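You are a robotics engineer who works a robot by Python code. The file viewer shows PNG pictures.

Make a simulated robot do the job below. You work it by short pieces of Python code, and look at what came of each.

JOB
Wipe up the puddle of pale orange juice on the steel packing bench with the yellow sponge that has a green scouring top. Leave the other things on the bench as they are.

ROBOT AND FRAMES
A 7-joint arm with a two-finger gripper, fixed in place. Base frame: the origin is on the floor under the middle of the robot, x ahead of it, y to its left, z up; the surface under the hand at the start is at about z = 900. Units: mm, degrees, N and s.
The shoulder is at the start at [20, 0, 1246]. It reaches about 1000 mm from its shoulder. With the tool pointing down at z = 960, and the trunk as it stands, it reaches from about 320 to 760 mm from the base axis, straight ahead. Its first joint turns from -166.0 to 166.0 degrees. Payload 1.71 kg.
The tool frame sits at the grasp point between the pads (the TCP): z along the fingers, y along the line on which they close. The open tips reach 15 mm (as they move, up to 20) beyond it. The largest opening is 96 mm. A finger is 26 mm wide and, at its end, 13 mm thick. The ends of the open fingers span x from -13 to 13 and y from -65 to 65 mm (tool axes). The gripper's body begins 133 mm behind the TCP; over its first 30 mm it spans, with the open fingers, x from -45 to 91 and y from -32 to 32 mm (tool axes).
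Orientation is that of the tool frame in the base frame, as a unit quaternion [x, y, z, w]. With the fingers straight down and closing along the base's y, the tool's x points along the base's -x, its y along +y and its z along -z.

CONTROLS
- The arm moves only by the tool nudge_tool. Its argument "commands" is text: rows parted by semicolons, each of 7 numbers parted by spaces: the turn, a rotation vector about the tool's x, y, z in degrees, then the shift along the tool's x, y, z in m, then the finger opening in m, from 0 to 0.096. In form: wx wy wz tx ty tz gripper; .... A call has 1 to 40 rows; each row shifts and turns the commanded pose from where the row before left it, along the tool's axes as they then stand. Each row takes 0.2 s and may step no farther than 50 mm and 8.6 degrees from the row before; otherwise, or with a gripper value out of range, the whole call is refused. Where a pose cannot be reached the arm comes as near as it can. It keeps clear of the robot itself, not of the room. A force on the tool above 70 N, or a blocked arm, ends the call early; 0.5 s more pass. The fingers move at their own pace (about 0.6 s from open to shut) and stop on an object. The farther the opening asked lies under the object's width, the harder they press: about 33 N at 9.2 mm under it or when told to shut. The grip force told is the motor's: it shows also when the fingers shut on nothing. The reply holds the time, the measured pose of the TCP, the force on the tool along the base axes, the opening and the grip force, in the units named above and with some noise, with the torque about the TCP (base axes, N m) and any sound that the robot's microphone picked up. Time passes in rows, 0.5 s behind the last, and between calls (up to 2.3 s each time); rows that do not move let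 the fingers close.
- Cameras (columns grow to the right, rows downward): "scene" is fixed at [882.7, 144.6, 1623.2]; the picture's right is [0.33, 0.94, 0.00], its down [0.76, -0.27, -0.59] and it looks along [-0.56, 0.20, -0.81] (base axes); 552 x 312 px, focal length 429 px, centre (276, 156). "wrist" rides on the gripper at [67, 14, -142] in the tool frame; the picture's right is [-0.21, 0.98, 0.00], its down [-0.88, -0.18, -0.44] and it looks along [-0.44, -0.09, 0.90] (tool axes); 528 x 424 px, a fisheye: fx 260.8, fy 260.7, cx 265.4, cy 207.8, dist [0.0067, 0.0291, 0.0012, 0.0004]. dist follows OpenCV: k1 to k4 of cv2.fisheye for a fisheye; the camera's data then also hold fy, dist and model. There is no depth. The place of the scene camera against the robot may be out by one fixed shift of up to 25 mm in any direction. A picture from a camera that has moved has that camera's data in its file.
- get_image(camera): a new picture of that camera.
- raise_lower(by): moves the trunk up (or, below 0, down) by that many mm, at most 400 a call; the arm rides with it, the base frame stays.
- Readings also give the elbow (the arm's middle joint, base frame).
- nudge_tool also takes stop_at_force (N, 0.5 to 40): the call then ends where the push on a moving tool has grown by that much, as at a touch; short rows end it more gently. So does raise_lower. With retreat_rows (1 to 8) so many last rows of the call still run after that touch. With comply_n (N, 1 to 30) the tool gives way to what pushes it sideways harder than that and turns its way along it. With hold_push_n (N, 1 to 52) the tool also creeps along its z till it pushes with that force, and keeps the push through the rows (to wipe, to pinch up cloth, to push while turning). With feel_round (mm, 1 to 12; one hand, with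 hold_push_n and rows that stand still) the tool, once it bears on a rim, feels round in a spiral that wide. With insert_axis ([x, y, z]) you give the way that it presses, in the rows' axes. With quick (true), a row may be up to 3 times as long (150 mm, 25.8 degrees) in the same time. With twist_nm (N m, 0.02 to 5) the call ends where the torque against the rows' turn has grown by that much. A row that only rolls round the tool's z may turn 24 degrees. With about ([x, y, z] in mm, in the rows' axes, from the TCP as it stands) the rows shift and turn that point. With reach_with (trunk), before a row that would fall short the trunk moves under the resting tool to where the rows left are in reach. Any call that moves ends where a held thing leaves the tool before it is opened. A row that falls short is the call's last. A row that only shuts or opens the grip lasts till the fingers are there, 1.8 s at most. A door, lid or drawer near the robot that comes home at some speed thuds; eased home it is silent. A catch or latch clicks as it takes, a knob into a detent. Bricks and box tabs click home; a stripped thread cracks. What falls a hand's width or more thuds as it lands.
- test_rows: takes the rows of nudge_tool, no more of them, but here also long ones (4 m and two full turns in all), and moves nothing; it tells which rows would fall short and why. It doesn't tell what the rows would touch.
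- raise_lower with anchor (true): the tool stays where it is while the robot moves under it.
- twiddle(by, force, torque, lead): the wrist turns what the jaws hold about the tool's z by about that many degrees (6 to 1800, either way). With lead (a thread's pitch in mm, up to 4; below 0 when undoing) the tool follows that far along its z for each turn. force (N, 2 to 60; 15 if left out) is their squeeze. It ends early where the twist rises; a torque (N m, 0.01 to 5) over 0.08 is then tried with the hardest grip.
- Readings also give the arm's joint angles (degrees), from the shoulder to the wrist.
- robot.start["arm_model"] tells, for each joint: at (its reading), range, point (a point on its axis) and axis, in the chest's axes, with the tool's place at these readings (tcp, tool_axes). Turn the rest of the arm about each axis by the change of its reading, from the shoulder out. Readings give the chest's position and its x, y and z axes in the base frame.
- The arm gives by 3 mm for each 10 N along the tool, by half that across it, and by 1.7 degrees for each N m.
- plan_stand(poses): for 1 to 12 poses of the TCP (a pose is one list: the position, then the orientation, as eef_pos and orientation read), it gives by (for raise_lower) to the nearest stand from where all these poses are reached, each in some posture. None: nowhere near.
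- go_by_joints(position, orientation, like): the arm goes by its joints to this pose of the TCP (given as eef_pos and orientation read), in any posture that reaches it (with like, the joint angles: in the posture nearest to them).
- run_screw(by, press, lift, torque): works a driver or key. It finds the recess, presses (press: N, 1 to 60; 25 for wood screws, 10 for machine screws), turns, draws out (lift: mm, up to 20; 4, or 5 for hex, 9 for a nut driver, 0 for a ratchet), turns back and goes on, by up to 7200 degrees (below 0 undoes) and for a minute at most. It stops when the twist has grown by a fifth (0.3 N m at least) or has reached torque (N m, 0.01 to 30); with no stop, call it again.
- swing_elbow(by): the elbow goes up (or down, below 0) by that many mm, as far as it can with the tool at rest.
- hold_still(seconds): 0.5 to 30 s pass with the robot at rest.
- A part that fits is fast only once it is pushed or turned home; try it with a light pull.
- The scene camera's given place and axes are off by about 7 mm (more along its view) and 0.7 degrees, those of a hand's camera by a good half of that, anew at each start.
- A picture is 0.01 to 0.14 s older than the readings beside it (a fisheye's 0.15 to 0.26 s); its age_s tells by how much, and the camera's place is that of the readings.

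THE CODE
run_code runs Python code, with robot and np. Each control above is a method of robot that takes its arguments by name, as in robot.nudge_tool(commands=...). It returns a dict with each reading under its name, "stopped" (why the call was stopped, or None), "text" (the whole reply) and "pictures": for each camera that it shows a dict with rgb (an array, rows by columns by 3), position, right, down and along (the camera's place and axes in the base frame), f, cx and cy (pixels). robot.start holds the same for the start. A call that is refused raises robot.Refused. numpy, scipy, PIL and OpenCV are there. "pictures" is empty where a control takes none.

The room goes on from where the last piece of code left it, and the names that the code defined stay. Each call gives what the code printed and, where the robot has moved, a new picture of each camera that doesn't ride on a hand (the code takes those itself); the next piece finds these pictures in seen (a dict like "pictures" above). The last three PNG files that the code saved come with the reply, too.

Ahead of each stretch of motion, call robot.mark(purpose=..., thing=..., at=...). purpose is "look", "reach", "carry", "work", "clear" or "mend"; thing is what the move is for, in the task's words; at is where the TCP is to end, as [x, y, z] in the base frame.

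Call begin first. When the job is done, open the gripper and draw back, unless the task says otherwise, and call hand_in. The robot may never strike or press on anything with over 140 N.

Request:
begin()

```text
The code runs in /workdir/runs/start0.
t: 0.0
eef_pos: [370.9, 362.4, 1133.0]
orientation: [-0.001, 1.0, 0.001, -0.001]
wrist_force: [-0.7, -0.9, 0.6]
wrist_torque: [0.01, 0.01, 0.01]
grip_width: 95.9
grasp_force: 0.1
joint angles: [-43.9, 26.0, 5.1, 105.5, -3.8, 48.0, 51.0]
elbow: [170.4, 148.4, 1592.8]
trunk travel left (down, up): [-325.0, 60.0]
chest position: [20.4, 0.5, 1245.7]
chest axes: [[0.9999, 0.0001, -0.0166], [-0.0001, 1.0, -0.0001], [0.0166, 0.0001, 0.9999]]
at 0 s; pictures: scene
```

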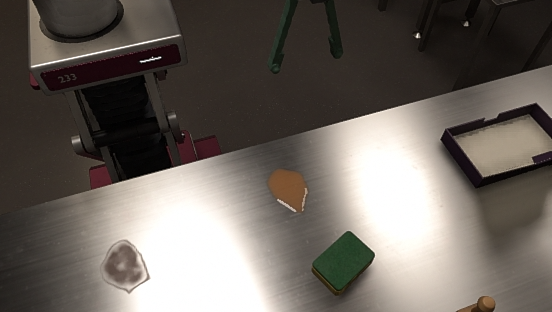

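```python
from PIL import Image
print(robot.start.keys())
print(robot.start['arm_model'])
s=robot.get_image(camera='scene'); w=robot.get_image(camera='wrist')
print(s['text']); print(w['text'])
S=s['pictures']['scene']; W=w['pictures']['wrist']
for k,v in S.items():
    if k!='rgb': print(k,v)
for k,v in W.items():
    if k!='rgb': print(k,v)
Image.fromarray(S['rgb']).resize((1656,936),Image.BICUBIC).save('s.png')
Image.fromarray(W['rgb']).resize((1056,848),Image.BICUBIC).save('w.png')
```

```text
dict_keys(['stopped', 'text', 't', 'eef_pos', 'orientation', 'wrist_force', 'wrist_torque', 'grip_width', 'grasp_force', 'joint angles', 'elbow', 'trunk travel left (down, up)', 'chest position', 'chest axes', 'pictures', 'arm_model'])
{'at': [-43.9, 26.0, 5.09, 105.51, -3.77, 47.98, 50.98], 'range': [[-164.0, 164.0], [-84.0, 118.0], [-147.0, 147.0], [2.0, 147.0], [-164.0, 164.0], [-115.0, 115.0], [-172.0, 172.0]], 'point': [[2.1, -0.1, -168.9], [-0.7, -0.1, 0.4], [35.7, 36.6, 109.6], [143.2, 148.6, 347.9], [213.2, 229.4, 306.5], [325.4, 362.2, 156.7], [327.6, 362.3, 86.7]], 'axis': [[0.0166, 0.0001, -0.9999], [-0.6933, 0.7205, -0.0114], [0.3009, 0.3039, 0.9039], [-0.7487, 0.6624, 0.0265], [0.4887, 0.5785, -0.6531], [-0.7765, 0.6297, -0.0234], [0.0317, 0.002, -0.9995]], 'slides': [False, False, False, False, False, False, False], 'tcp': [333.5, 362.7, -100.2], 'tool_axes': [[-0.9995, 0.0001, -0.0317], [0.0, 1.0, 0.002], [0.0317, 0.002, -0.9995]]}
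taken
taken
position [ 882.7  144.6 1623.2]
right [0.3308 0.9437 0.    ]
down [ 0.7614 -0.2669 -0.5907]
along [-0.5575  0.1954 -0.8069]
f 428.6
cx 276.0
cy 156.0
age_s 0.058
position [ 303.1  376.4 1275.8]
right [0.2063 0.9784 0.002 ]
down [ 0.8767 -0.1858  0.4438]
along [ 0.4345 -0.0898 -0.8962]
f 260.8
cx 265.4
cy 207.8
fy 260.7
dist [0.0067 0.0291 0.0012 0.0004]
model fisheye
age_s 0.209
at 0 s; pictures: s.png, w.png
```

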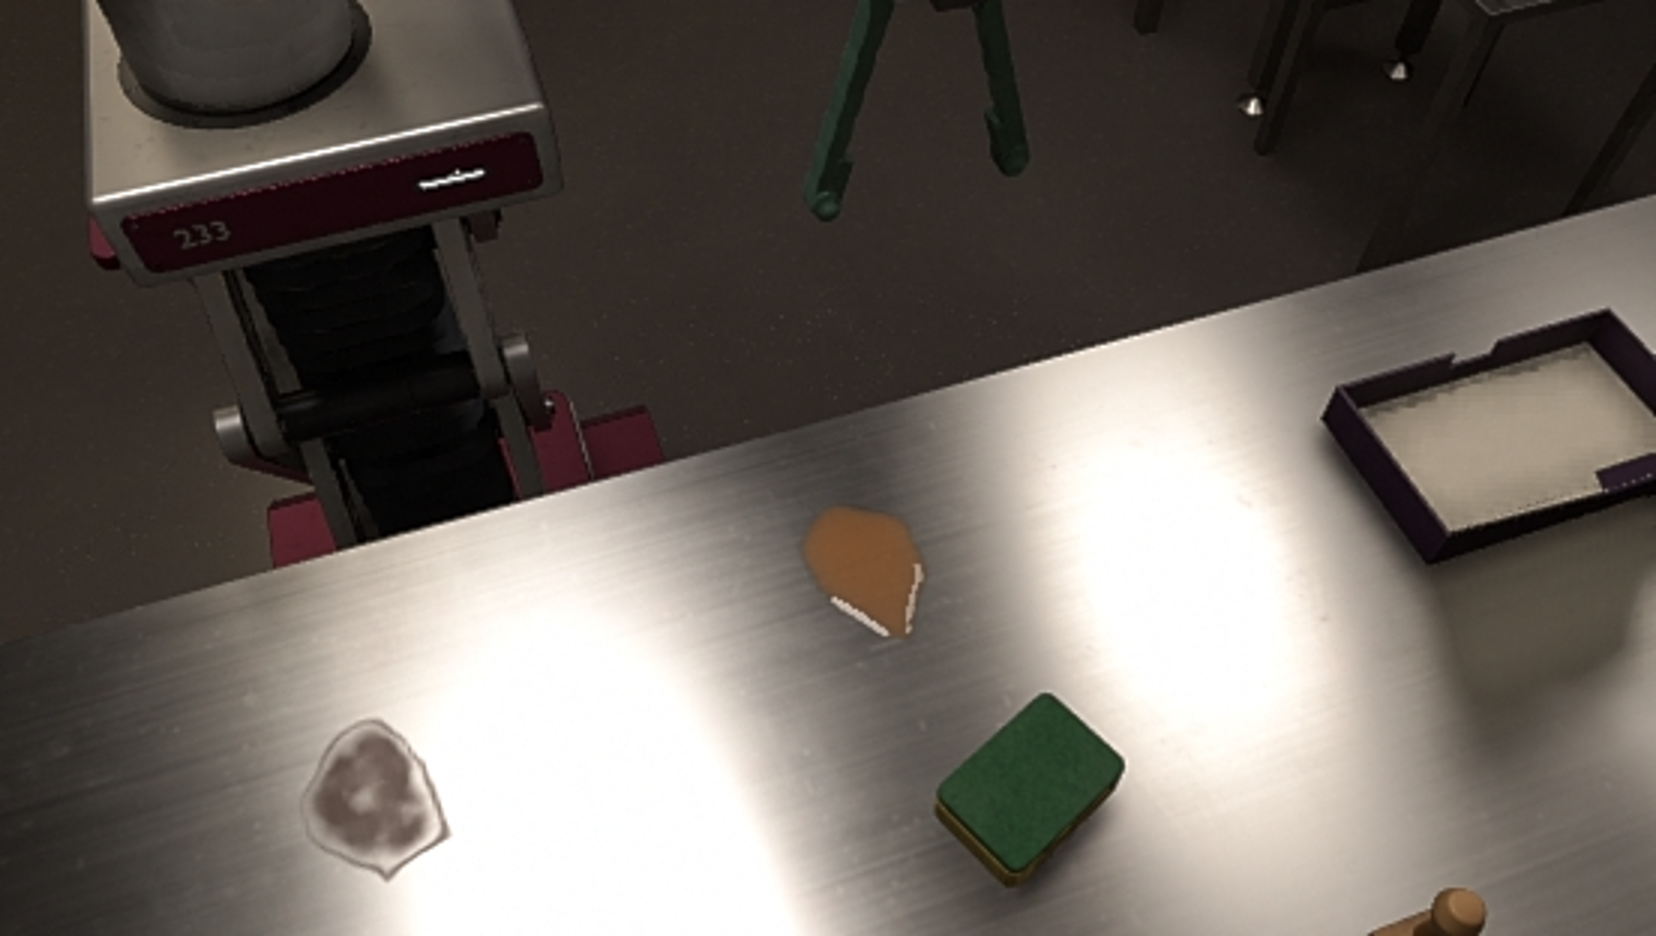

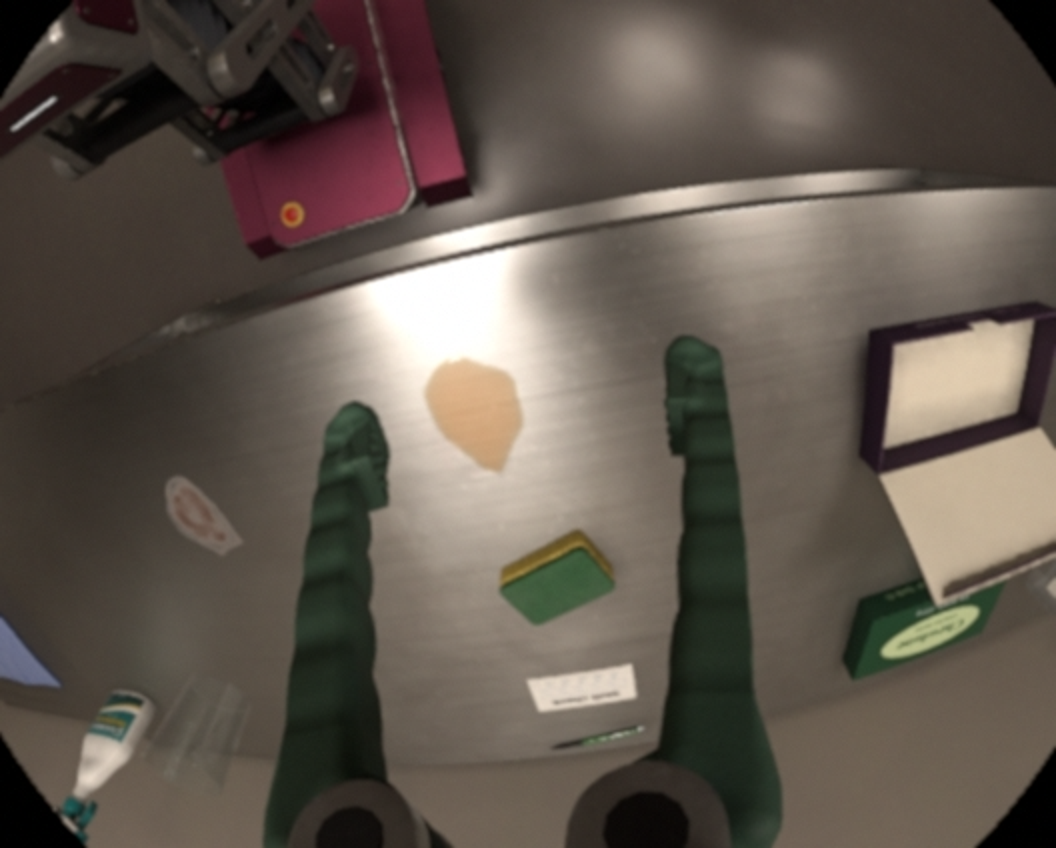

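```python
import cv2
from scipy.spatial.transform import Rotation as R
def ray(C,u,v):
    if C.get('model')=='fisheye':
        K=np.array([[C['f'],0,C['cx']],[0,C['fy'],C['cy']],[0,0,1.]])
        p=cv2.fisheye.undistortPoints(np.array([[[u,v]]],float),K,np.array(C['dist'],float))[0,0]
    else:
        p=np.array([(u-C['cx'])/C['f'],(v-C['cy'])/C['f']])
    d=np.array(C['along'])+p[0]*np.array(C['right'])+p[1]*np.array(C['down'])
    return np.array(C['position'],float),d/np.linalg.norm(d)
def onz(C,u,v,z):
    o,d=ray(C,u,v); return o+d*(z-o[2])/d[2]
def proj(C,P):
    P=np.array(P,float)-C['position']
    q=np.array([P@C['right'],P@C['down'],P@C['along']])
    if C.get('model')=='fisheye':
        r=np.hypot(q[0],q[1]); th=np.arctan2(r,q[2]); k=C['dist']
        td=th*(1+k[0]*th**2+k[1]*th**4+k[2]*th**6+k[3]*th**8)
        return np.array([C['cx']+C['f']*td*q[0]/r,C['cy']+C['fy']*td*q[1]/r])
    return np.array([C['cx']+C['f']*q[0]/q[2],C['cy']+C['f']*q[1]/q[2]])
def tri(obs):
    A=np.zeros((3,3));b=np.zeros(3);rs=[]
    for C,u,v in obs:
        o,d=ray(C,u,v);M=np.eye(3)-np.outer(d,d);A+=M;b+=M@o;rs.append((o,M))
    p=np.linalg.solve(A,b)
    return p,[round(float(np.linalg.norm(M@(p-o))),1) for o,M in rs]
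def crop(C,x0,y0,x1,y1,k,name,gamma=1):
    a=(255*(C['rgb'][y0:y1,x0:x1]/255.)**gamma).astype(np.uint8)
    Image.fromarray(a).resize(((x1-x0)*k,(y1-y0)*k),Image.BICUBIC).save(name)
np.set_printoptions(precision=1,suppress=True)
crop(S,255,155,395,305,8,'s.png',.7)
crop(W,200,170,330,325,7,'w.png',.9)
print(proj(S,[370.9,362.4-55,1118]),proj(S,[370.9,362.4+55,1118]))
```

```text
[266.7  76.3] [326.6  61.8]
at 0 s; pictures: s.png, w.png
```

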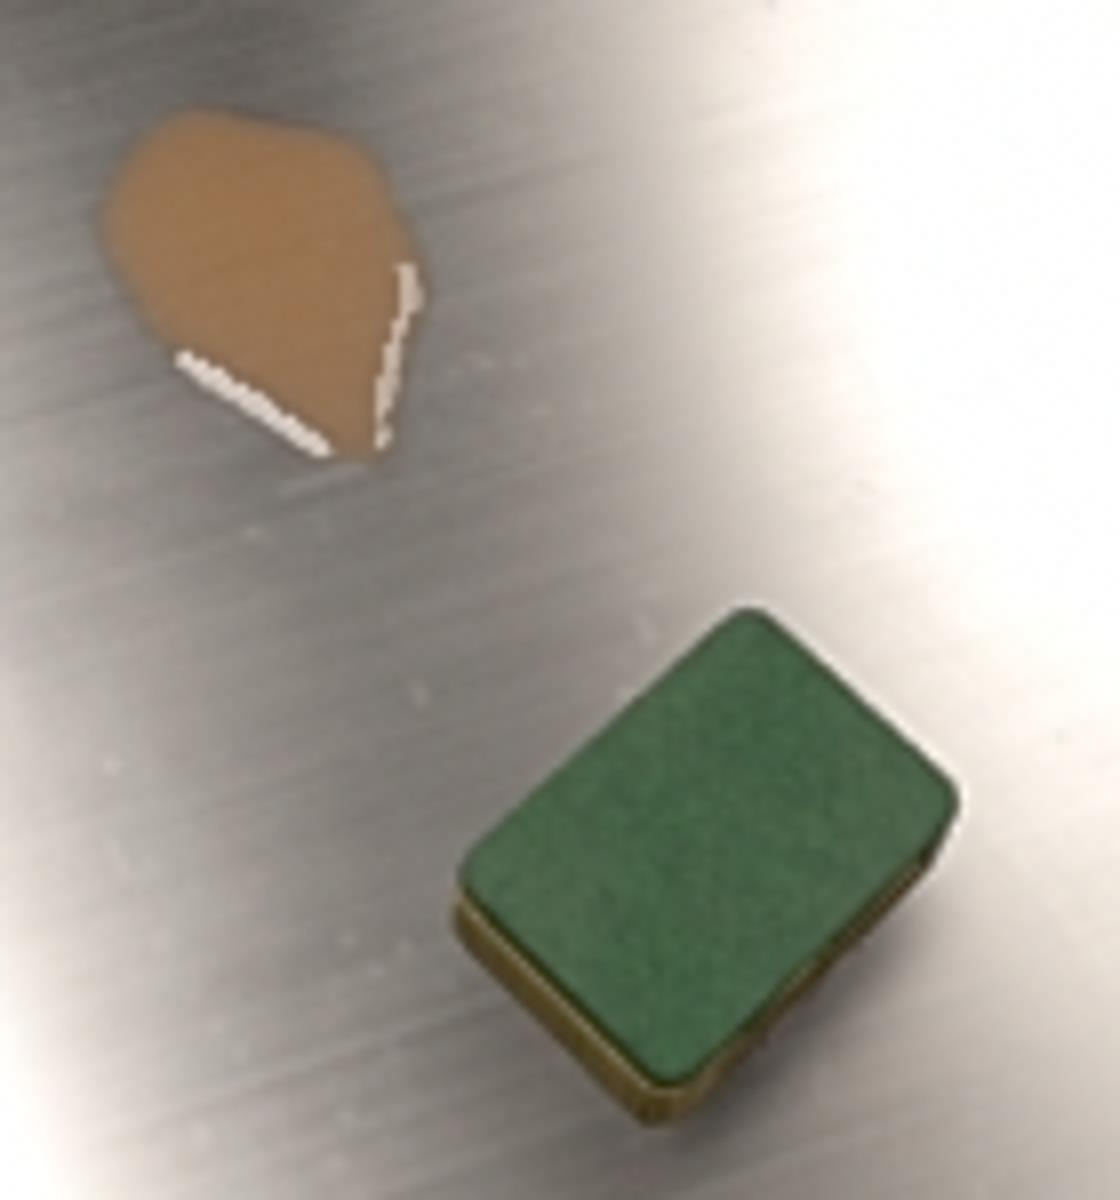

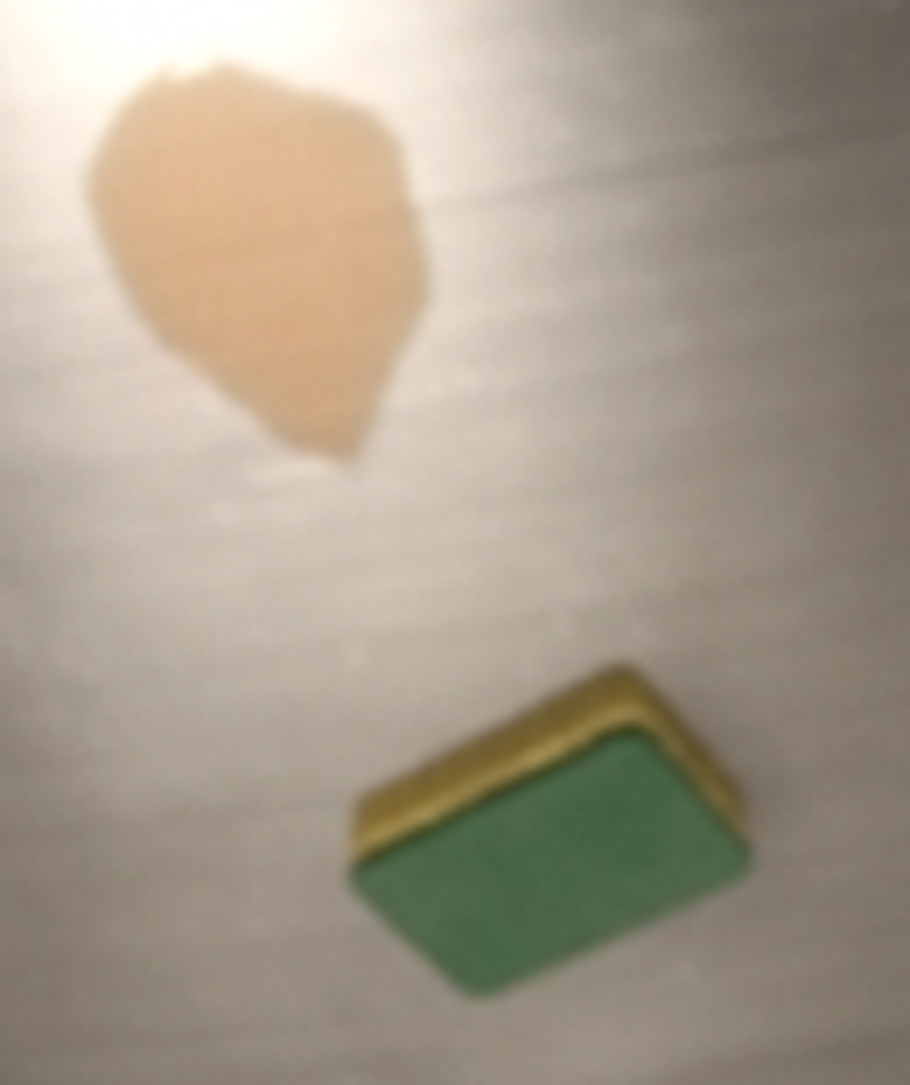

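```python
sp=lambda x,y:(255+x/8-.5,155+y/8-.5)
wp=lambda x,y:(200+x/7-.5,170+y/7-.5)
pairs={'A':((750,595),(637,728)),'B':((972,800),(760,860)),'C':((668,1090),(475,1005)),'D':((448,875),(342,877)),
'tip':((370,462),(348,465)),'right':((432,290),(432,285)),'left':((98,215),(87,185)),'tr':((360,140),(385,115)),'speck':((420,692),(355,652)),'speck2':((255,535),(225,513))}
for k,(a,b) in pairs.items():
    p,e=tri([(S,*sp(*a)),(W,*wp(*b))])
    z=935 if k in 'ABCD' else 900
    print(k,p,e,onz(S,*sp(*a),z),onz(W,*wp(*b),z))
for b in [(622,655),(355,800),(748,800)]:
    print(onz(W,*wp(*b),900))
print('edge',[onz(W,u/2,v/2,900) for u,v in [(370,285),(600,228),(850,193)]],[onz(S,u/3,v/3,900) for u,v in [(270,570),(660,463),(1360,275)]])
print('paper',[onz(W,u/2,v/2,900) for u,v in [(527,680),(633,664),(637,698),(540,712)]])
print('box',[onz(W,u/2,v/2,900) for u,v in [(861,455),(866,335)]])
print('stain',onz(W,100,257,900),onz(S,124,266,900))
print('wood',onz(S,486,304,950),onz(S,486,304,900))
```

```text
A [600.4 367.6 939.9] [9.7, 9.7] [600.3 379.  935. ] [600.2 358.4 935. ]
B [658.4 392.5 935.6] [10.1, 10.1] [659.8 403.2 935. ] [653.7 383.  935. ]
C [693.9 307.3 938.4] [8.7, 8.7] [695.3 316.5 935. ] [693.6 298.7 935. ]
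D [636.6 283.3 937.6] [8.2, 8.2] [638.4 291.7 935. ] [635.6 275.1 935. ]
tip [527.6 310.1 912.3] [7.6, 7.6] [524.2 320.3 900. ] [532.  300.6 900. ]
right [486.9 340.8 909.8] [9.1, 9.1] [484.5 352.2 900. ] [488.2 331.2 900. ]
left [443.3 271.8 917.2] [7.3, 7.3] [436.4 281.4 900. ] [447.  259.7 900. ]
tr [442.7 339.6 914.3] [8.4, 8.4] [436.9 351.5 900. ] [444.8 330.  900. ]
speck [584.6 298.9 910.4] [8.7, 8.7] [583.3 309.5 900. ] [588.9 288.5 900. ]
speck2 [535.6 278.  911.6] [8.1, 8.1] [533.3 287.7 900. ] [539.7 267.1 900. ]
[604.6 356.6 900. ]
[640.5 275.8 900. ]
[664.8 383.  900. ]
edge [array([353.5, 243.5, 900. ]), array([349.7, 417.6, 900. ]), array([347.5, 621.9, 900. ])] [array([340. , -54.7, 900. ]), array([340.1, 210.3, 900. ]), array([344.1, 774.8, 900. ])]
paper [array([833.2, 260.7, 900. ]), array([832.3, 389.5, 900. ]), array([911.6, 388.8, 900. ]), array([911.7, 261.1, 900. ])]
box [array([593.2, 642.7, 900. ]), array([469.3, 636.7, 900. ])]
stain [526.1 -24.  900. ] [521.  -12.2 900. ]
wood [794.5 521.3 950. ] [787.9 549.3 900. ]
at 0 s; pictures: none, as the robot has not moved
```

```python
def Rdown(yaw):  # yaw: direction of tool y in the base
    a=np.radians(yaw); y=np.array([np.cos(a),np.sin(a),0]); z=np.array([0,0,-1.]); return R.from_matrix(np.c_[np.cross(y,z),y,z])
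last=robot.start
def rows_from(poses,p0=None,r0=None):
    p=np.array(last['eef_pos'] if p0 is None else p0,float); r=R.from_quat(last['orientation']) if r0 is None else r0
    out=[]
    for P,Q,g in poses:
        w_=(r.inv()*Q).as_rotvec(degrees=True); t=r.inv().apply(np.array(P)-p)/1000
        out.append(' '.join(f'{x:.5f}' for x in [*w_,*t,g/1000])); p=np.array(P,float); r=Q
    return '; '.join(out)
def ease(n):
    t=np.arange(1,n+1)/n; return (1-np.cos(np.pi*t))/2
def bez(ctrl,Q,g,n):
    from math import comb
    pts=[np.array(last['eef_pos'],float)]+[np.array(c,float) for c in ctrl]; m=len(pts)-1
    r0=R.from_quat(last['orientation']); dv=(r0.inv()*Q).as_rotvec()
    return [(sum(comb(m,i)*s**i*(1-s)**(m-i)*pts[i] for i in range(m+1)), r0*R.from_rotvec(dv*s), g) for s in ease(n)]
def go(poses,**k):
    global last
    last=robot.nudge_tool(commands=rows_from(poses),**k); print(last['text']); return last
Q=Rdown(23)
print(robot.plan_stand(poses=[[646,330,925,*Q.as_quat()],[646,330,1000,*Q.as_quat()],[400,300,920,*Q.as_quat()]])['text'])
ps=bez([[620,333,1110],[646,330,1000]],Q,96,14)
t=robot.test_rows(commands=rows_from(ps+[([646,330,960],Q,96),([646,330,922],Q,96)]));print(t['text'])
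```

```text
by: None
every row is in reach
at 0 s; pictures: scene
```

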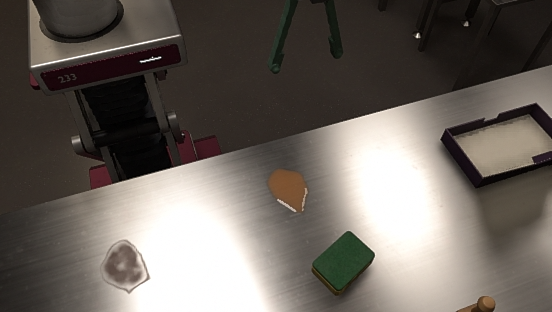

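```python
for P in ([646,330,925],[646,330,1000],[400,300,920],[478,300,920],[560,300,920]):
    print(P,robot.plan_stand(poses=[[*P,*map(float,Q.as_quat())]])['text'])
print(Q.as_quat().tolist())
t=robot.test_rows(commands=rows_from(ps+[([646,330,960],Q,96),([646,330,915],Q,96),([646,330,960],Q,96),([560,300,915],Q,96),([400,300,915],Q,96)]));print(t['text'])
```

```text
[646, 330, 925] by: None
[646, 330, 1000] by: None
[400, 300, 920] by: 0.0
[478, 300, 920] by: 0.0
[560, 300, 920] by: 0.0
[0.5519369853120581, 0.8338858220671682, 0.0, 0.0]
every row is in reach
at 0 s; pictures: scene
```

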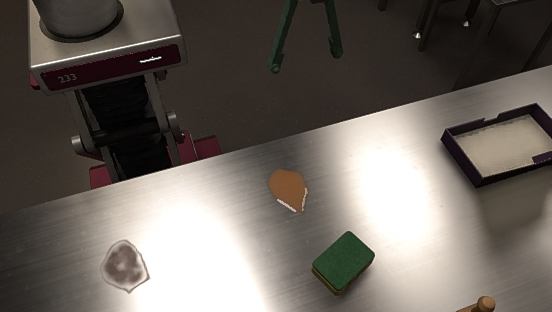

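```python
robot.mark(purpose='reach',thing='yellow sponge with green scouring top',at=[646,330,990])
go(bez([[620,333,1110],[646,330,990]],Q,96,14))
W1=robot.get_image(camera='wrist')['pictures']['wrist']
S1=robot.get_image(camera='scene')['pictures']['scene']
crop(W1,0,0,528,424,2,'w.png'); crop(S1,0,0,552,312,3,'s.png')
```

```text
t: 3.3
eef_pos: [646.2, 329.4, 991.3]
orientation: [0.553, 0.833, 0.0, -0.001]
wrist_force: [0.0, 0.3, 0.6]
wrist_torque: [-0.01, 0.0, 0.01]
grip_width: 95.9
grasp_force: 0.1
joint angles: [-33.2, 63.7, -10.9, 56.5, 10.9, 59.9, 90.0]
elbow: [341.3, 200.3, 1390.3]
joints allow a turn about the tool's z of: [90.0, -290.0]
trunk travel left (down, up): [-325.0, 60.0]
chest position: [20.7, 0.5, 1245.8]
chest axes: [[0.9999, 0.0001, -0.0168], [-0.0001, 1.0, 0.0], [0.0168, 0.0, 0.9999]]
at 3 s; pictures: scene, w.png, s.png
```

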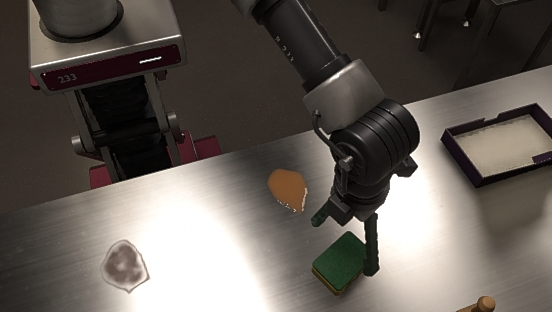

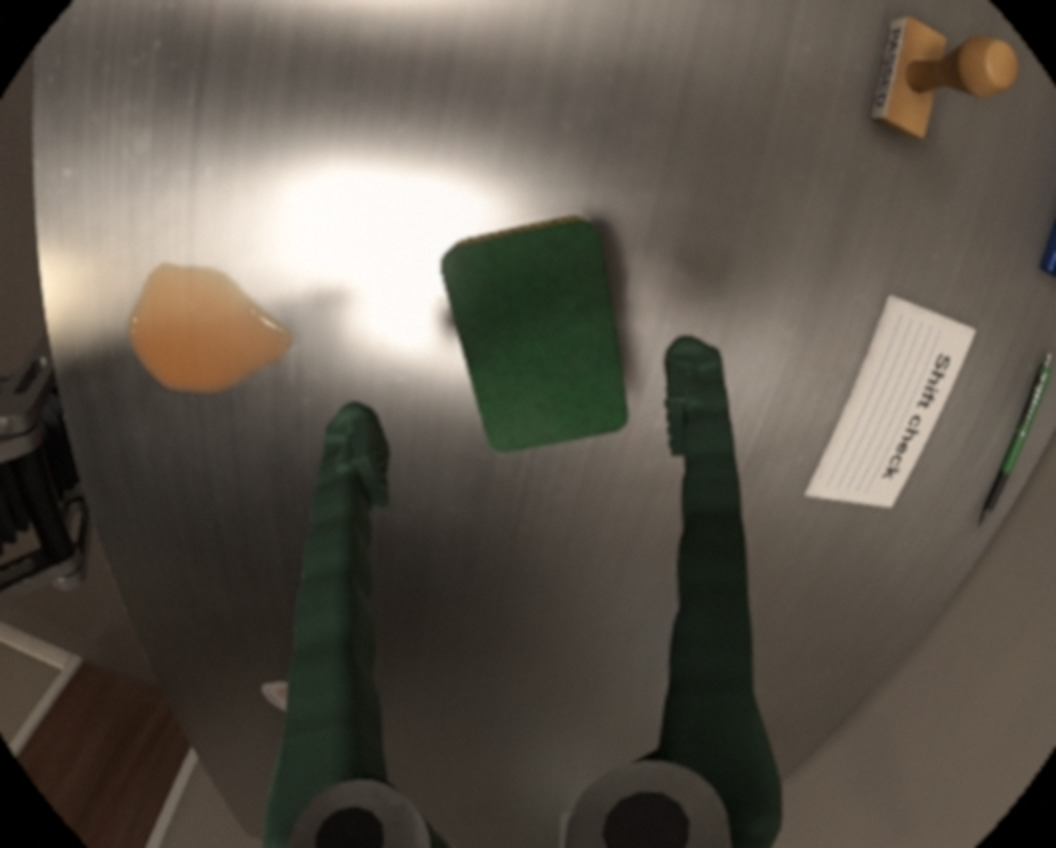

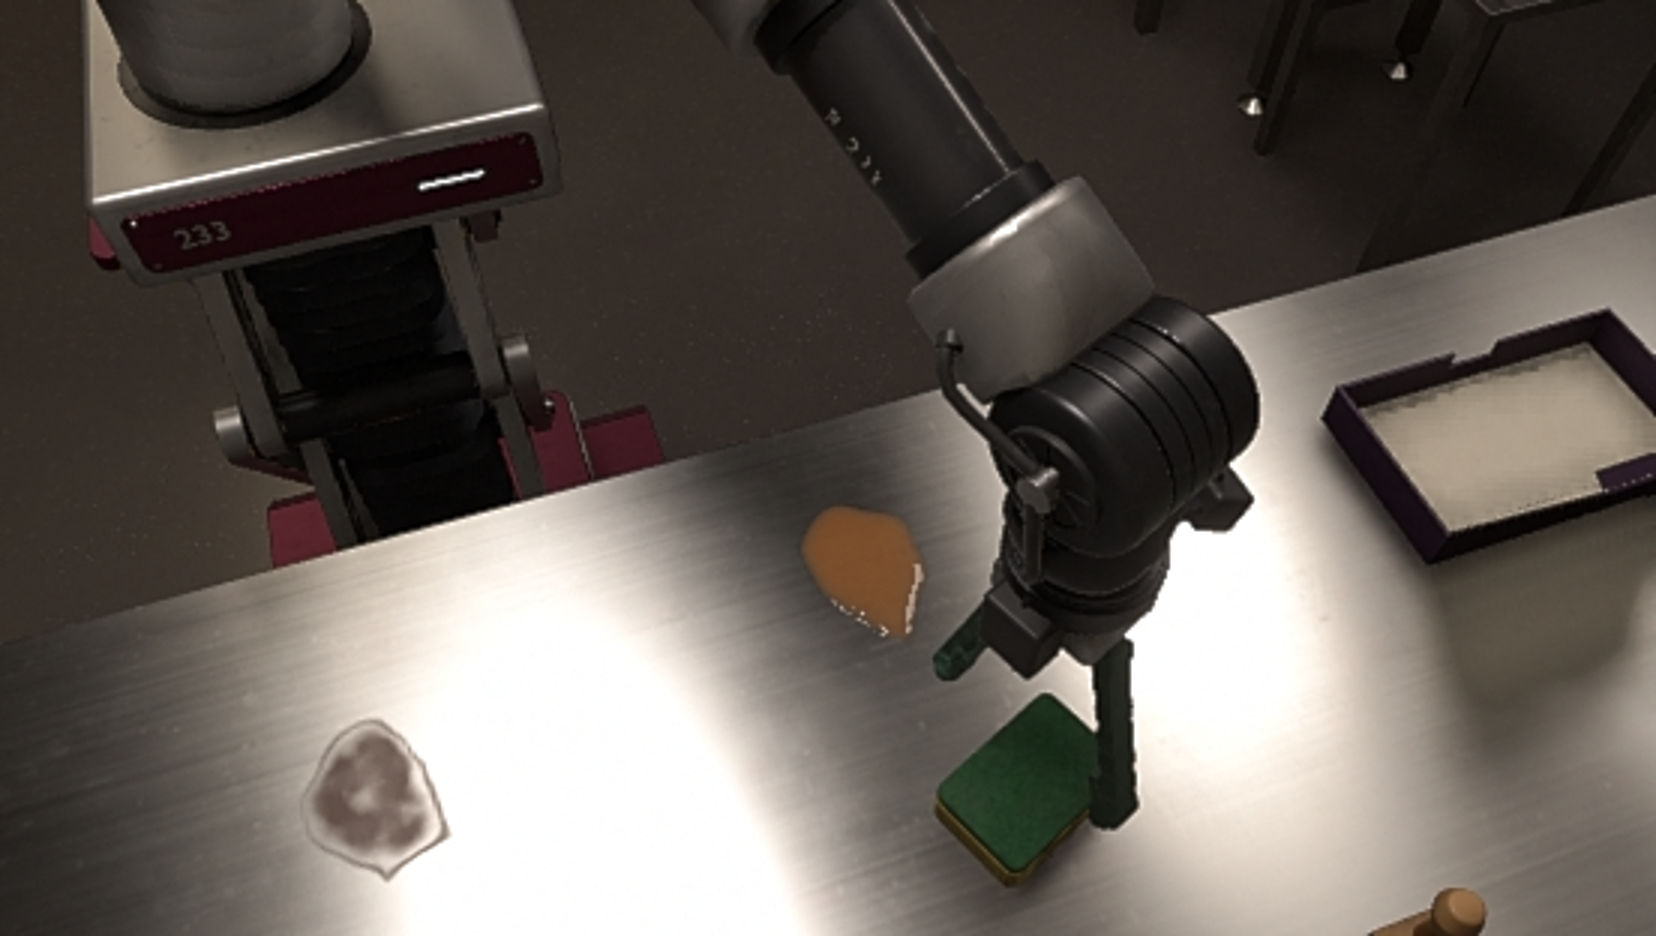

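```python
h=lambda x,y:(x/2-.5,y/2-.5)
n1={'A':(437,250),'B':(598,217),'C':(631,428),'D':(493,455),'tip':(293,338)}
for k,c in n1.items():
    p,e=tri([(W1,*h(*c)),(W,*wp(*pairs[k][1]))]); print(k,p,e,onz(W1,*h(*c),935 if k!='tip' else 900))
for a,b in zip([(527,680),(633,664),(637,698),(540,712)],[(806,494),(890,295),(976,329),(892,508)]):
    print('paper',*tri([(W,*h(*a)),(W1,*h(*b))]))
def outline(C,mask,z,seed,k=1):
    n,lab=cv2.connectedComponents(mask.astype(np.uint8)); m=(lab==lab[int(seed[1]*k),int(seed[0]*k)]).astype(np.uint8)
    c=max(cv2.findContours(m,cv2.RETR_EXTERNAL,cv2.CHAIN_APPROX_NONE)[0],key=len)[:,0]
    return np.array([onz(C,(u+.5)/k-.5,(v+.5)/k-.5,z)[:2] for u,v in c],np.float32)
def up(C,k=4): return cv2.resize(C['rgb'],None,fx=k,fy=k,interpolation=cv2.INTER_CUBIC).astype(float)
for z in (928,933,938):
  for C,seed in((W,(280,293)),(W1,(270,165)),(S,(343,260))):
    a=up(C); print(z,cv2.minAreaRect(outline(C,a[...,1]>a[...,0]*1.06,z,seed,4)))
for C,seed in((W,(238,205)),(W1,(100,165)),(S,(288,186))):
    a=up(C); o=outline(C,(a[...,0]-a[...,2])>(48 if C is not S else 35),900,seed,4); print(o.min(0),o.max(0),cv2.minAreaRect(o),cv2.contourArea(o))
    if C is W1: PUD=o
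```

```text
A [602.9 359.5 931.5] [1.3, 1.3] [603.3 361.4 935. ]
B [661.7 383.9 927.1] [0.7, 0.7] [660.6 385.  935. ]
C [696.9 298.8 931.4] [1.0, 1.0] [695.3 301.6 935. ]
D [639.1 274.3 931.2] [0.4, 0.4] [638.9 277.  935. ]
tip [530.8 301.8 901.6] [0.8, 0.8] [530.  302.1 900. ]
paper [826.3 261.9 901.9] [1.5, 1.5]
paper [821.8 388.1 905.7] [0.2, 0.2]
paper [884.3 388.  914.9] [0.7, 0.7]
paper [896.8 263.3 906.3] [1.3, 1.3]
928 ((652.4503173828125, 327.74053955078125), (66.29476165771484, 94.88152313232422), 22.84617042541504)
928 ((649.8768920898438, 328.1900634765625), (64.93826293945312, 94.8542251586914), 22.784160614013672)
928 ((646.716552734375, 349.22540283203125), (67.33003997802734, 96.0110092163086), 22.58786392211914)
933 ((647.4280395507812, 328.4400634765625), (65.34171295166016, 93.51751708984375), 22.846275329589844)
933 ((649.4847412109375, 329.819580078125), (63.35439682006836, 92.54071807861328), 22.784135818481445)
933 ((648.413818359375, 347.7536926269531), (66.84579467773438, 95.32044982910156), 22.587913513183594)
938 ((642.4057006835938, 329.13958740234375), (64.38863372802734, 92.15348815917969), 22.846240997314453)
938 ((649.0926513671875, 331.4490966796875), (61.770530700683594, 90.22718811035156), 22.784133911132812)
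938 ((650.1111450195312, 346.28204345703125), (66.3615493774414, 94.62993621826172), 22.587873458862305)
[425.7 259.1] [529.9 331.4] ((473.23223876953125, 291.66192626953125), (82.43213653564453, 88.67620086669922), 55.905616760253906) 5417.648388185073
[421.8 260.6] [527.9 332.3] ((471.017333984375, 293.1788330078125), (82.19987487792969, 87.93953704833984), 54.79250717163086) 5345.625458640512
[415.2 280.8] [522.5 352.9] ((464.9778747558594, 312.65802001953125), (81.29167938232422, 88.82440185546875), 56.12450408935547) 5276.708894537762
at 3 s; pictures: none, as the robot has not moved
```

```python
Q=Rdown(22.8); G=np.array([649.6,329,926.])
robot.mark(purpose='reach',thing='yellow sponge with green scouring top',at=G.tolist())
ps=bez([[649.6,329,960],G],Q,96,6)
go(ps+[(G,Q,96),(G,Q,57)])
W2=robot.get_image(camera='wrist')['pictures']['wrist']
S2=robot.get_image(camera='scene')['pictures']['scene']
crop(W2,0,0,528,424,2,'w.png'); crop(S2,255,155,415,312,6,'s.png',.7)
```

```text
t: 6.4
eef_pos: [648.5, 328.6, 925.7]
orientation: [0.553, 0.833, 0.0, 0.0]
wrist_force: [-0.4, -0.3, 0.5]
mean force: [0.16, 0.29, 0.67]
wrist_torque: [0.01, -0.02, -0.01]
grip_width: 57.4
grasp_force: 2.4
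joint angles: [-32.8, 70.1, -10.5, 54.3, 11.4, 55.7, 89.9]
elbow: [353.3, 207.8, 1350.3]
joints allow a turn about the tool's z of: [90.0, -290.0]
trunk travel left (down, up): [-325.0, 60.0]
chest position: [20.6, 0.5, 1245.8]
chest axes: [[0.9999, 0.0001, -0.0167], [-0.0001, 1.0, -0.0001], [0.0167, 0.0001, 0.9999]]
at 6 s; pictures: scene, w.png, s.png
```

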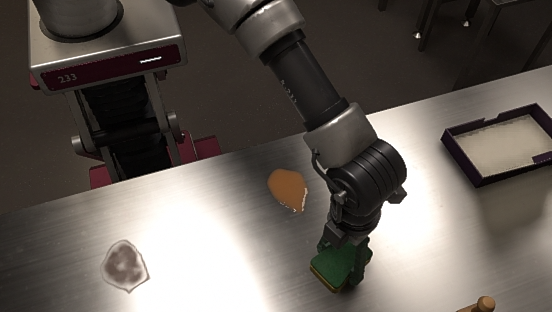

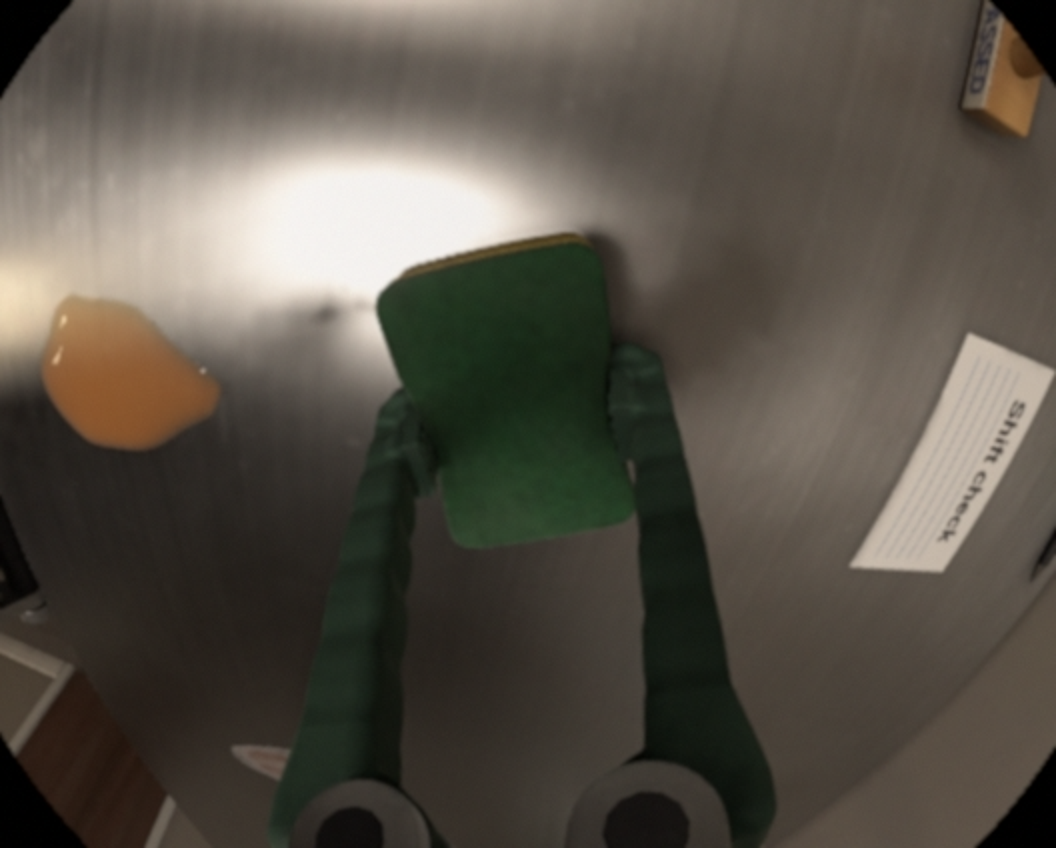

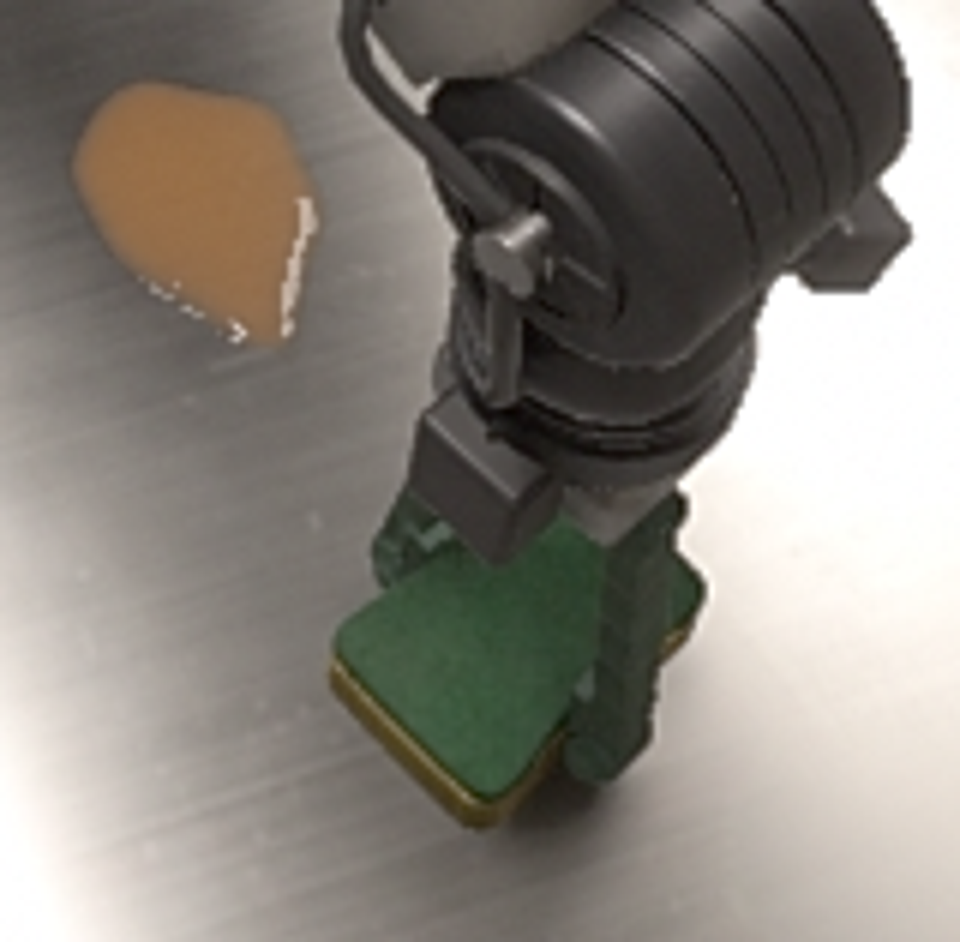

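```python
last=robot.nudge_tool(commands='0 0 0 0 0 0 0.044'); print(last['text'])
W3=robot.get_image(camera='wrist')['pictures']['wrist']
S3=robot.get_image(camera='scene')['pictures']['scene']
crop(W3,0,0,528,424,2,'w.png'); crop(S3,255,155,415,312,6,'s.png',.7)
print([onz(W1,*h(*c),900) for c in [(33,100),(36,230),(50,350),(80,480)]])
```

```text
t: 7.2
eef_pos: [647.4, 329.1, 927.2]
orientation: [0.553, 0.833, -0.002, 0.0]
wrist_force: [-0.1, -0.2, 0.9]
mean force: [0.24, 0.37, 1.23]
wrist_torque: [-0.03, -0.02, 0.01]
grip_width: 44.9
grasp_force: 5.7
joint angles: [-32.7, 70.0, -10.5, 54.2, 11.4, 56.0, 89.8]
elbow: [353.3, 207.8, 1350.3]
joints allow a turn about the tool's z of: [90.0, -290.0]
trunk travel left (down, up): [-325.0, 60.0]
chest position: [20.5, 0.5, 1245.8]
chest axes: [[0.9999, 0.0001, -0.0166], [-0.0001, 1.0, 0.0], [0.0166, 0.0, 0.9999]]
[array([348.9, 420.4, 900. ]), array([348.4, 345.9, 900. ]), array([347.5, 269.8, 900. ]), array([347.7, 170.5, 900. ])]
at 7 s; pictures: scene, w.png, s.png
```

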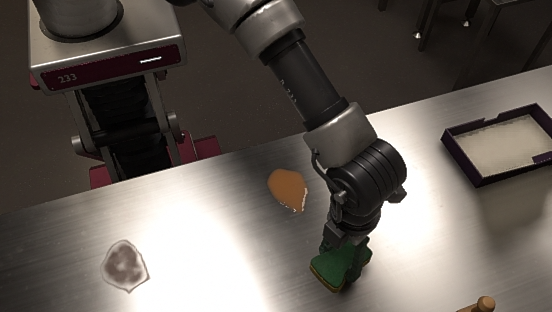

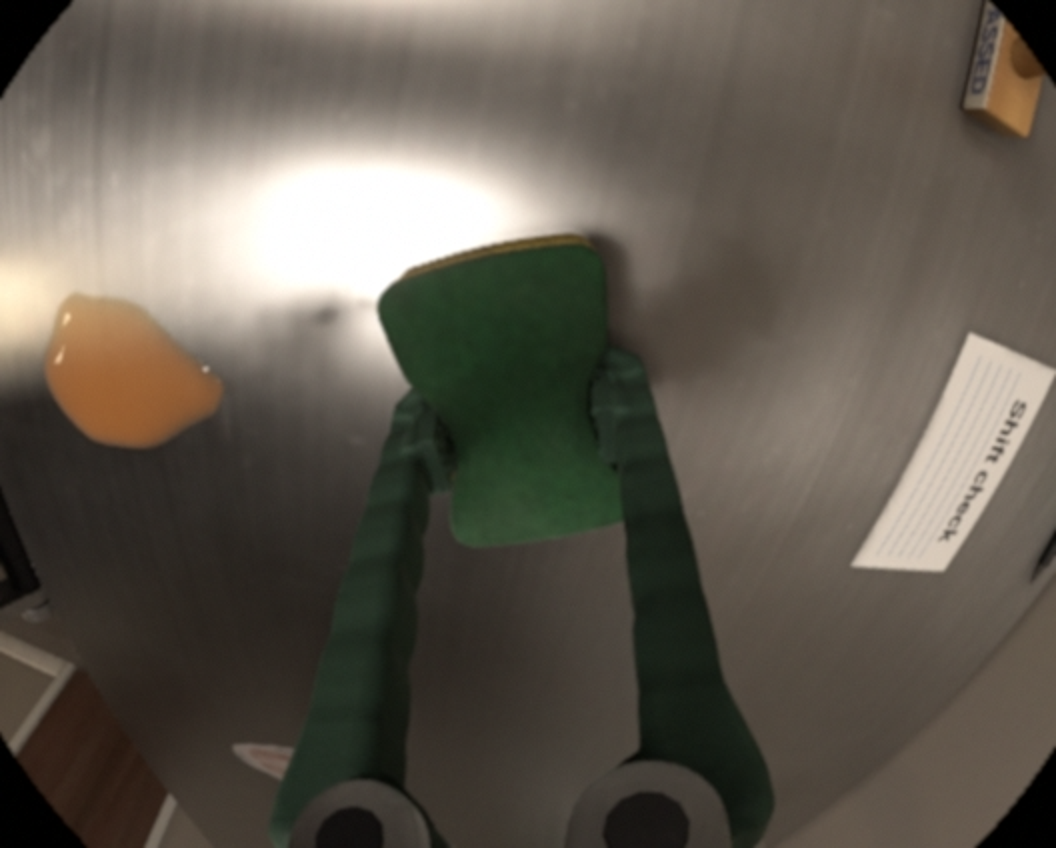

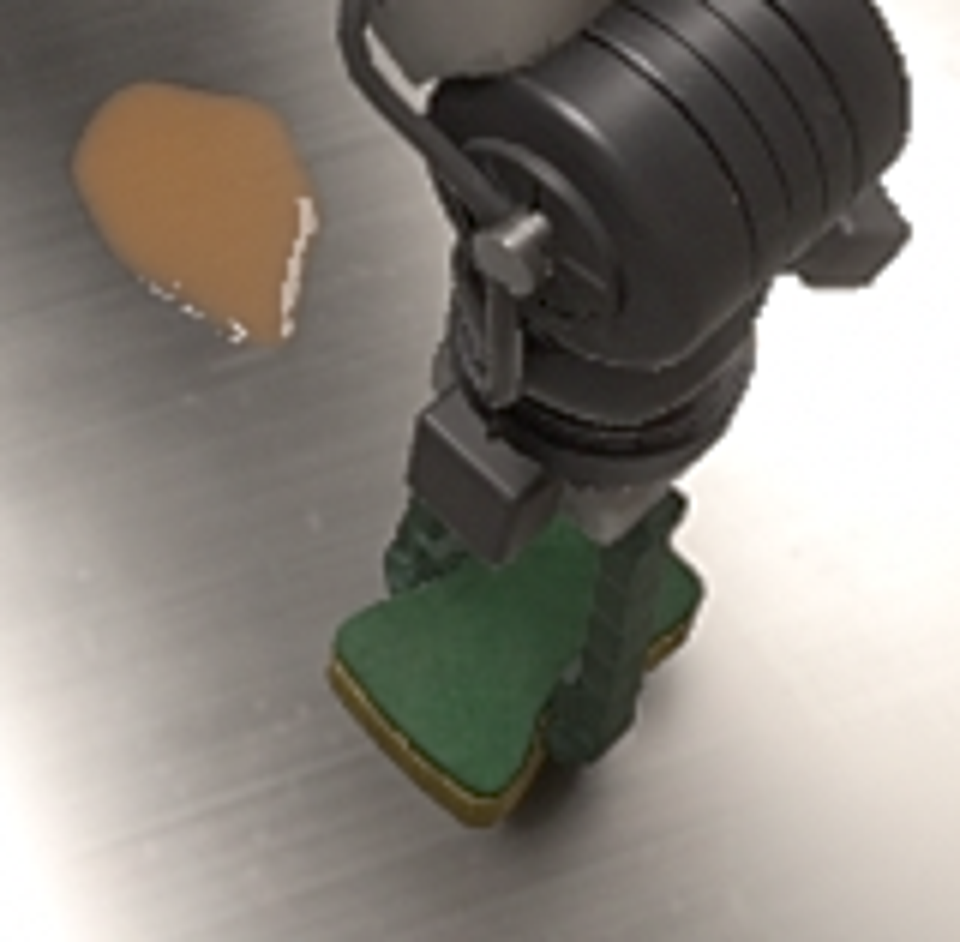

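```python
Q0=Rdown(0)
robot.mark(purpose='carry',thing='yellow sponge with green scouring top',at=[392,295,932])
ps=bez([[640,328,1000],[395,295,1000],[392,295,932]],Q0,44,13)
t=robot.test_rows(commands=rows_from(ps));print(t['text'])
if 'every row' in t['text']:
    go(ps)
W4=robot.get_image(camera='wrist')['pictures']['wrist']
S4=robot.get_image(camera='scene')['pictures']['scene']
crop(W4,0,0,528,424,2,'w.png'); crop(S4,190,80,350,237,6,'s.png',.7)
```

```text
every row is in reach
t: 10.0
eef_pos: [392.8, 293.0, 928.3]
orientation: [0.707, 0.708, 0.002, 0.0]
wrist_force: [0.6, -0.4, 0.5]
wrist_torque: [-0.04, 0.03, 0.01]
grip_width: 44.9
grasp_force: 5.3
joint angles: [-48.7, 46.4, -11.4, 115.8, 23.7, 19.0, 108.3]
elbow: [234.8, 231.7, 1496.0]
joints allow a turn about the tool's z of: [100.0, -360.0]
trunk travel left (down, up): [-325.0, 60.0]
chest position: [20.4, 0.6, 1245.7]
chest axes: [[0.9999, 0.0001, -0.0166], [-0.0001, 1.0, -0.0002], [0.0166, 0.0002, 0.9999]]
at 10 s; pictures: scene, w.png, s.png
```

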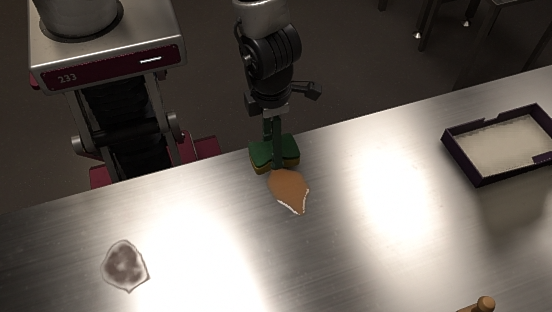

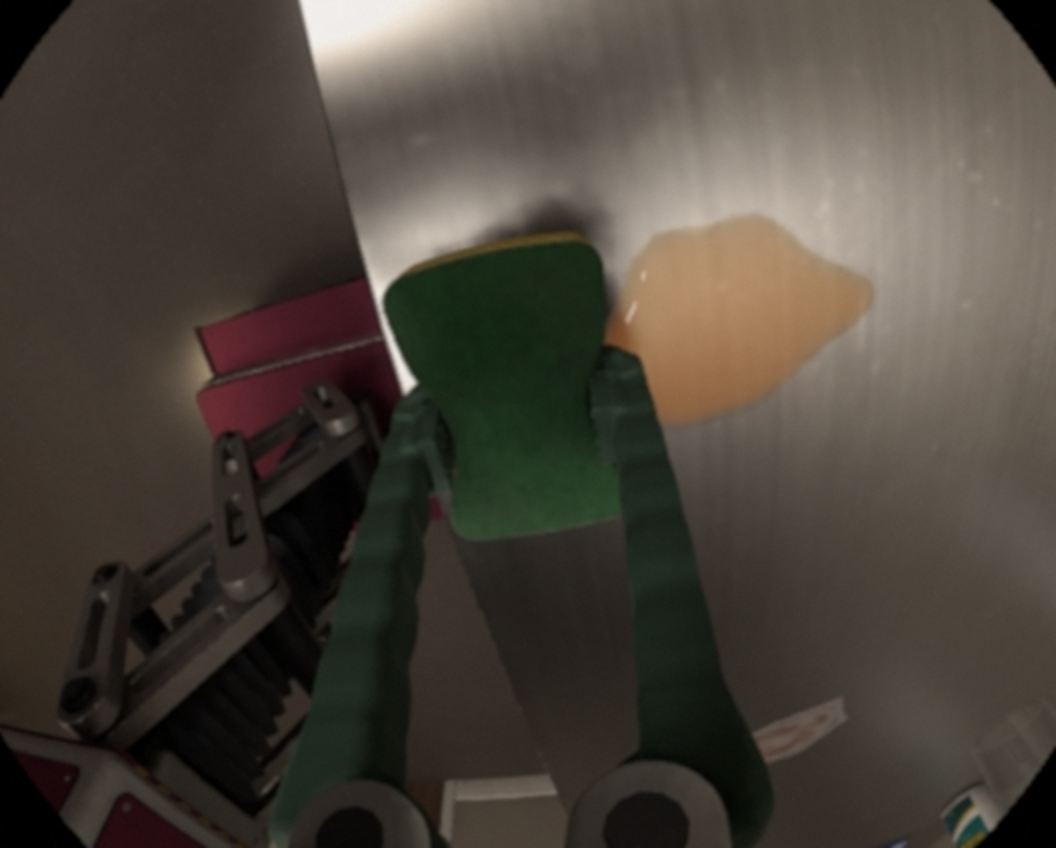

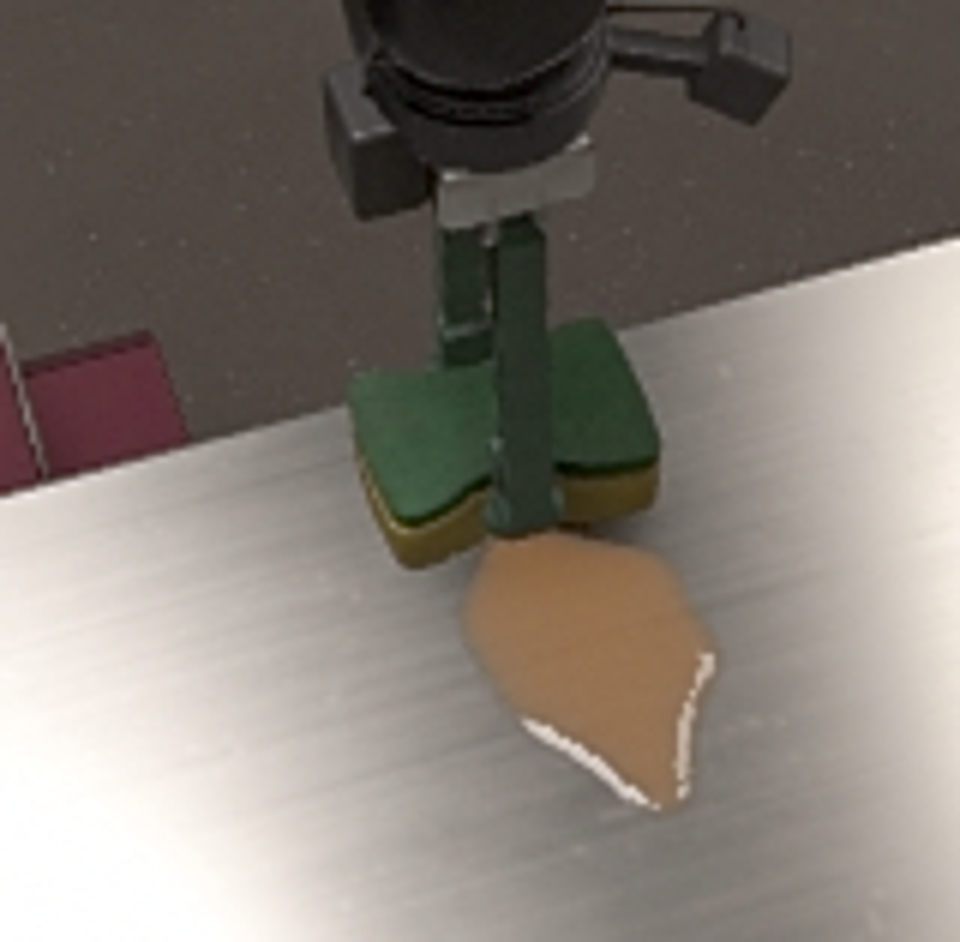

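```python
a=up(W4); o=outline(W4,(a[...,0]-a[...,2])>45,900,(360,155),4); print(o.min(0),o.max(0),cv2.contourArea(o))
a=up(S4); o=outline(S4,(a[...,0]-a[...,2])>35,900,(288,186),4); print(o.min(0),o.max(0),cv2.contourArea(o))
a=up(W3); o=outline(W3,(a[...,0]-a[...,2])>45,900,(60,190),4); print(o.min(0),o.max(0),cv2.contourArea(o))
print([onz(W4,*h(*c),933) for c in [(380,287),(600,238),(455,542)]])
```

```text
[420.4 264. ] [525.2 336. ] 4972.328432558104
[413.6 280.3] [527.7 354.8] 5604.464217631146
[388.1 259.5] [528.2 345. ] 7194.7590390150435
[array([360.5, 341.1, 933. ]), array([420.6, 341.2, 933. ]), array([357.4, 253.2, 933. ])]
at 10 s; pictures: none, as the robot has not moved
```

```python
robot.mark(purpose='work',thing='puddle of pale orange juice',at=[565,297,923])
p=np.array(last['eef_pos']); z=p[2]
ps=[([p[0],p[1]+0.5*(i+1),z],Q0,44) for i in range(4)]
xs=np.cumsum([.4,.7]+[1]*32+[.7,.4]); xs/=xs[-1]
ps+=[([p[0]+(565-p[0])*s,295+2*s,z],Q0,44) for s in xs]
go(ps,hold_push_n=4)
def look(box=(230,140,390,297)):
    Wn=robot.get_image(camera='wrist')['pictures']['wrist']
    Sn=robot.get_image(camera='scene')['pictures']['scene']
    crop(Wn,0,0,528,424,2,'w.png',.8); crop(Sn,*box,6,'s.png',.8); return Wn,Sn
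W5,S5=look()
```

```text
t: 18.4
eef_pos: [564.9, 299.1, 922.9]
orientation: [0.707, 0.708, 0.002, 0.0]
wrist_force: [-1.5, -0.2, 4.7]
wrist_torque: [0.02, 0.06, -0.03]
grip_width: 44.9
grasp_force: 5.7
joint angles: [-39.0, 58.9, -15.4, 83.2, 20.2, 39.5, 105.2]
elbow: [308.9, 220.5, 1421.6]
joints allow a turn about the tool's z of: [90.0, -330.0]
trunk travel left (down, up): [-325.0, 60.0]
chest position: [20.2, 0.4, 1245.8]
chest axes: [[0.9999, 0.0, -0.0164], [0.0, 1.0, 0.0], [0.0164, 0.0, 0.9999]]
at 18 s; pictures: scene, w.png, s.png
```

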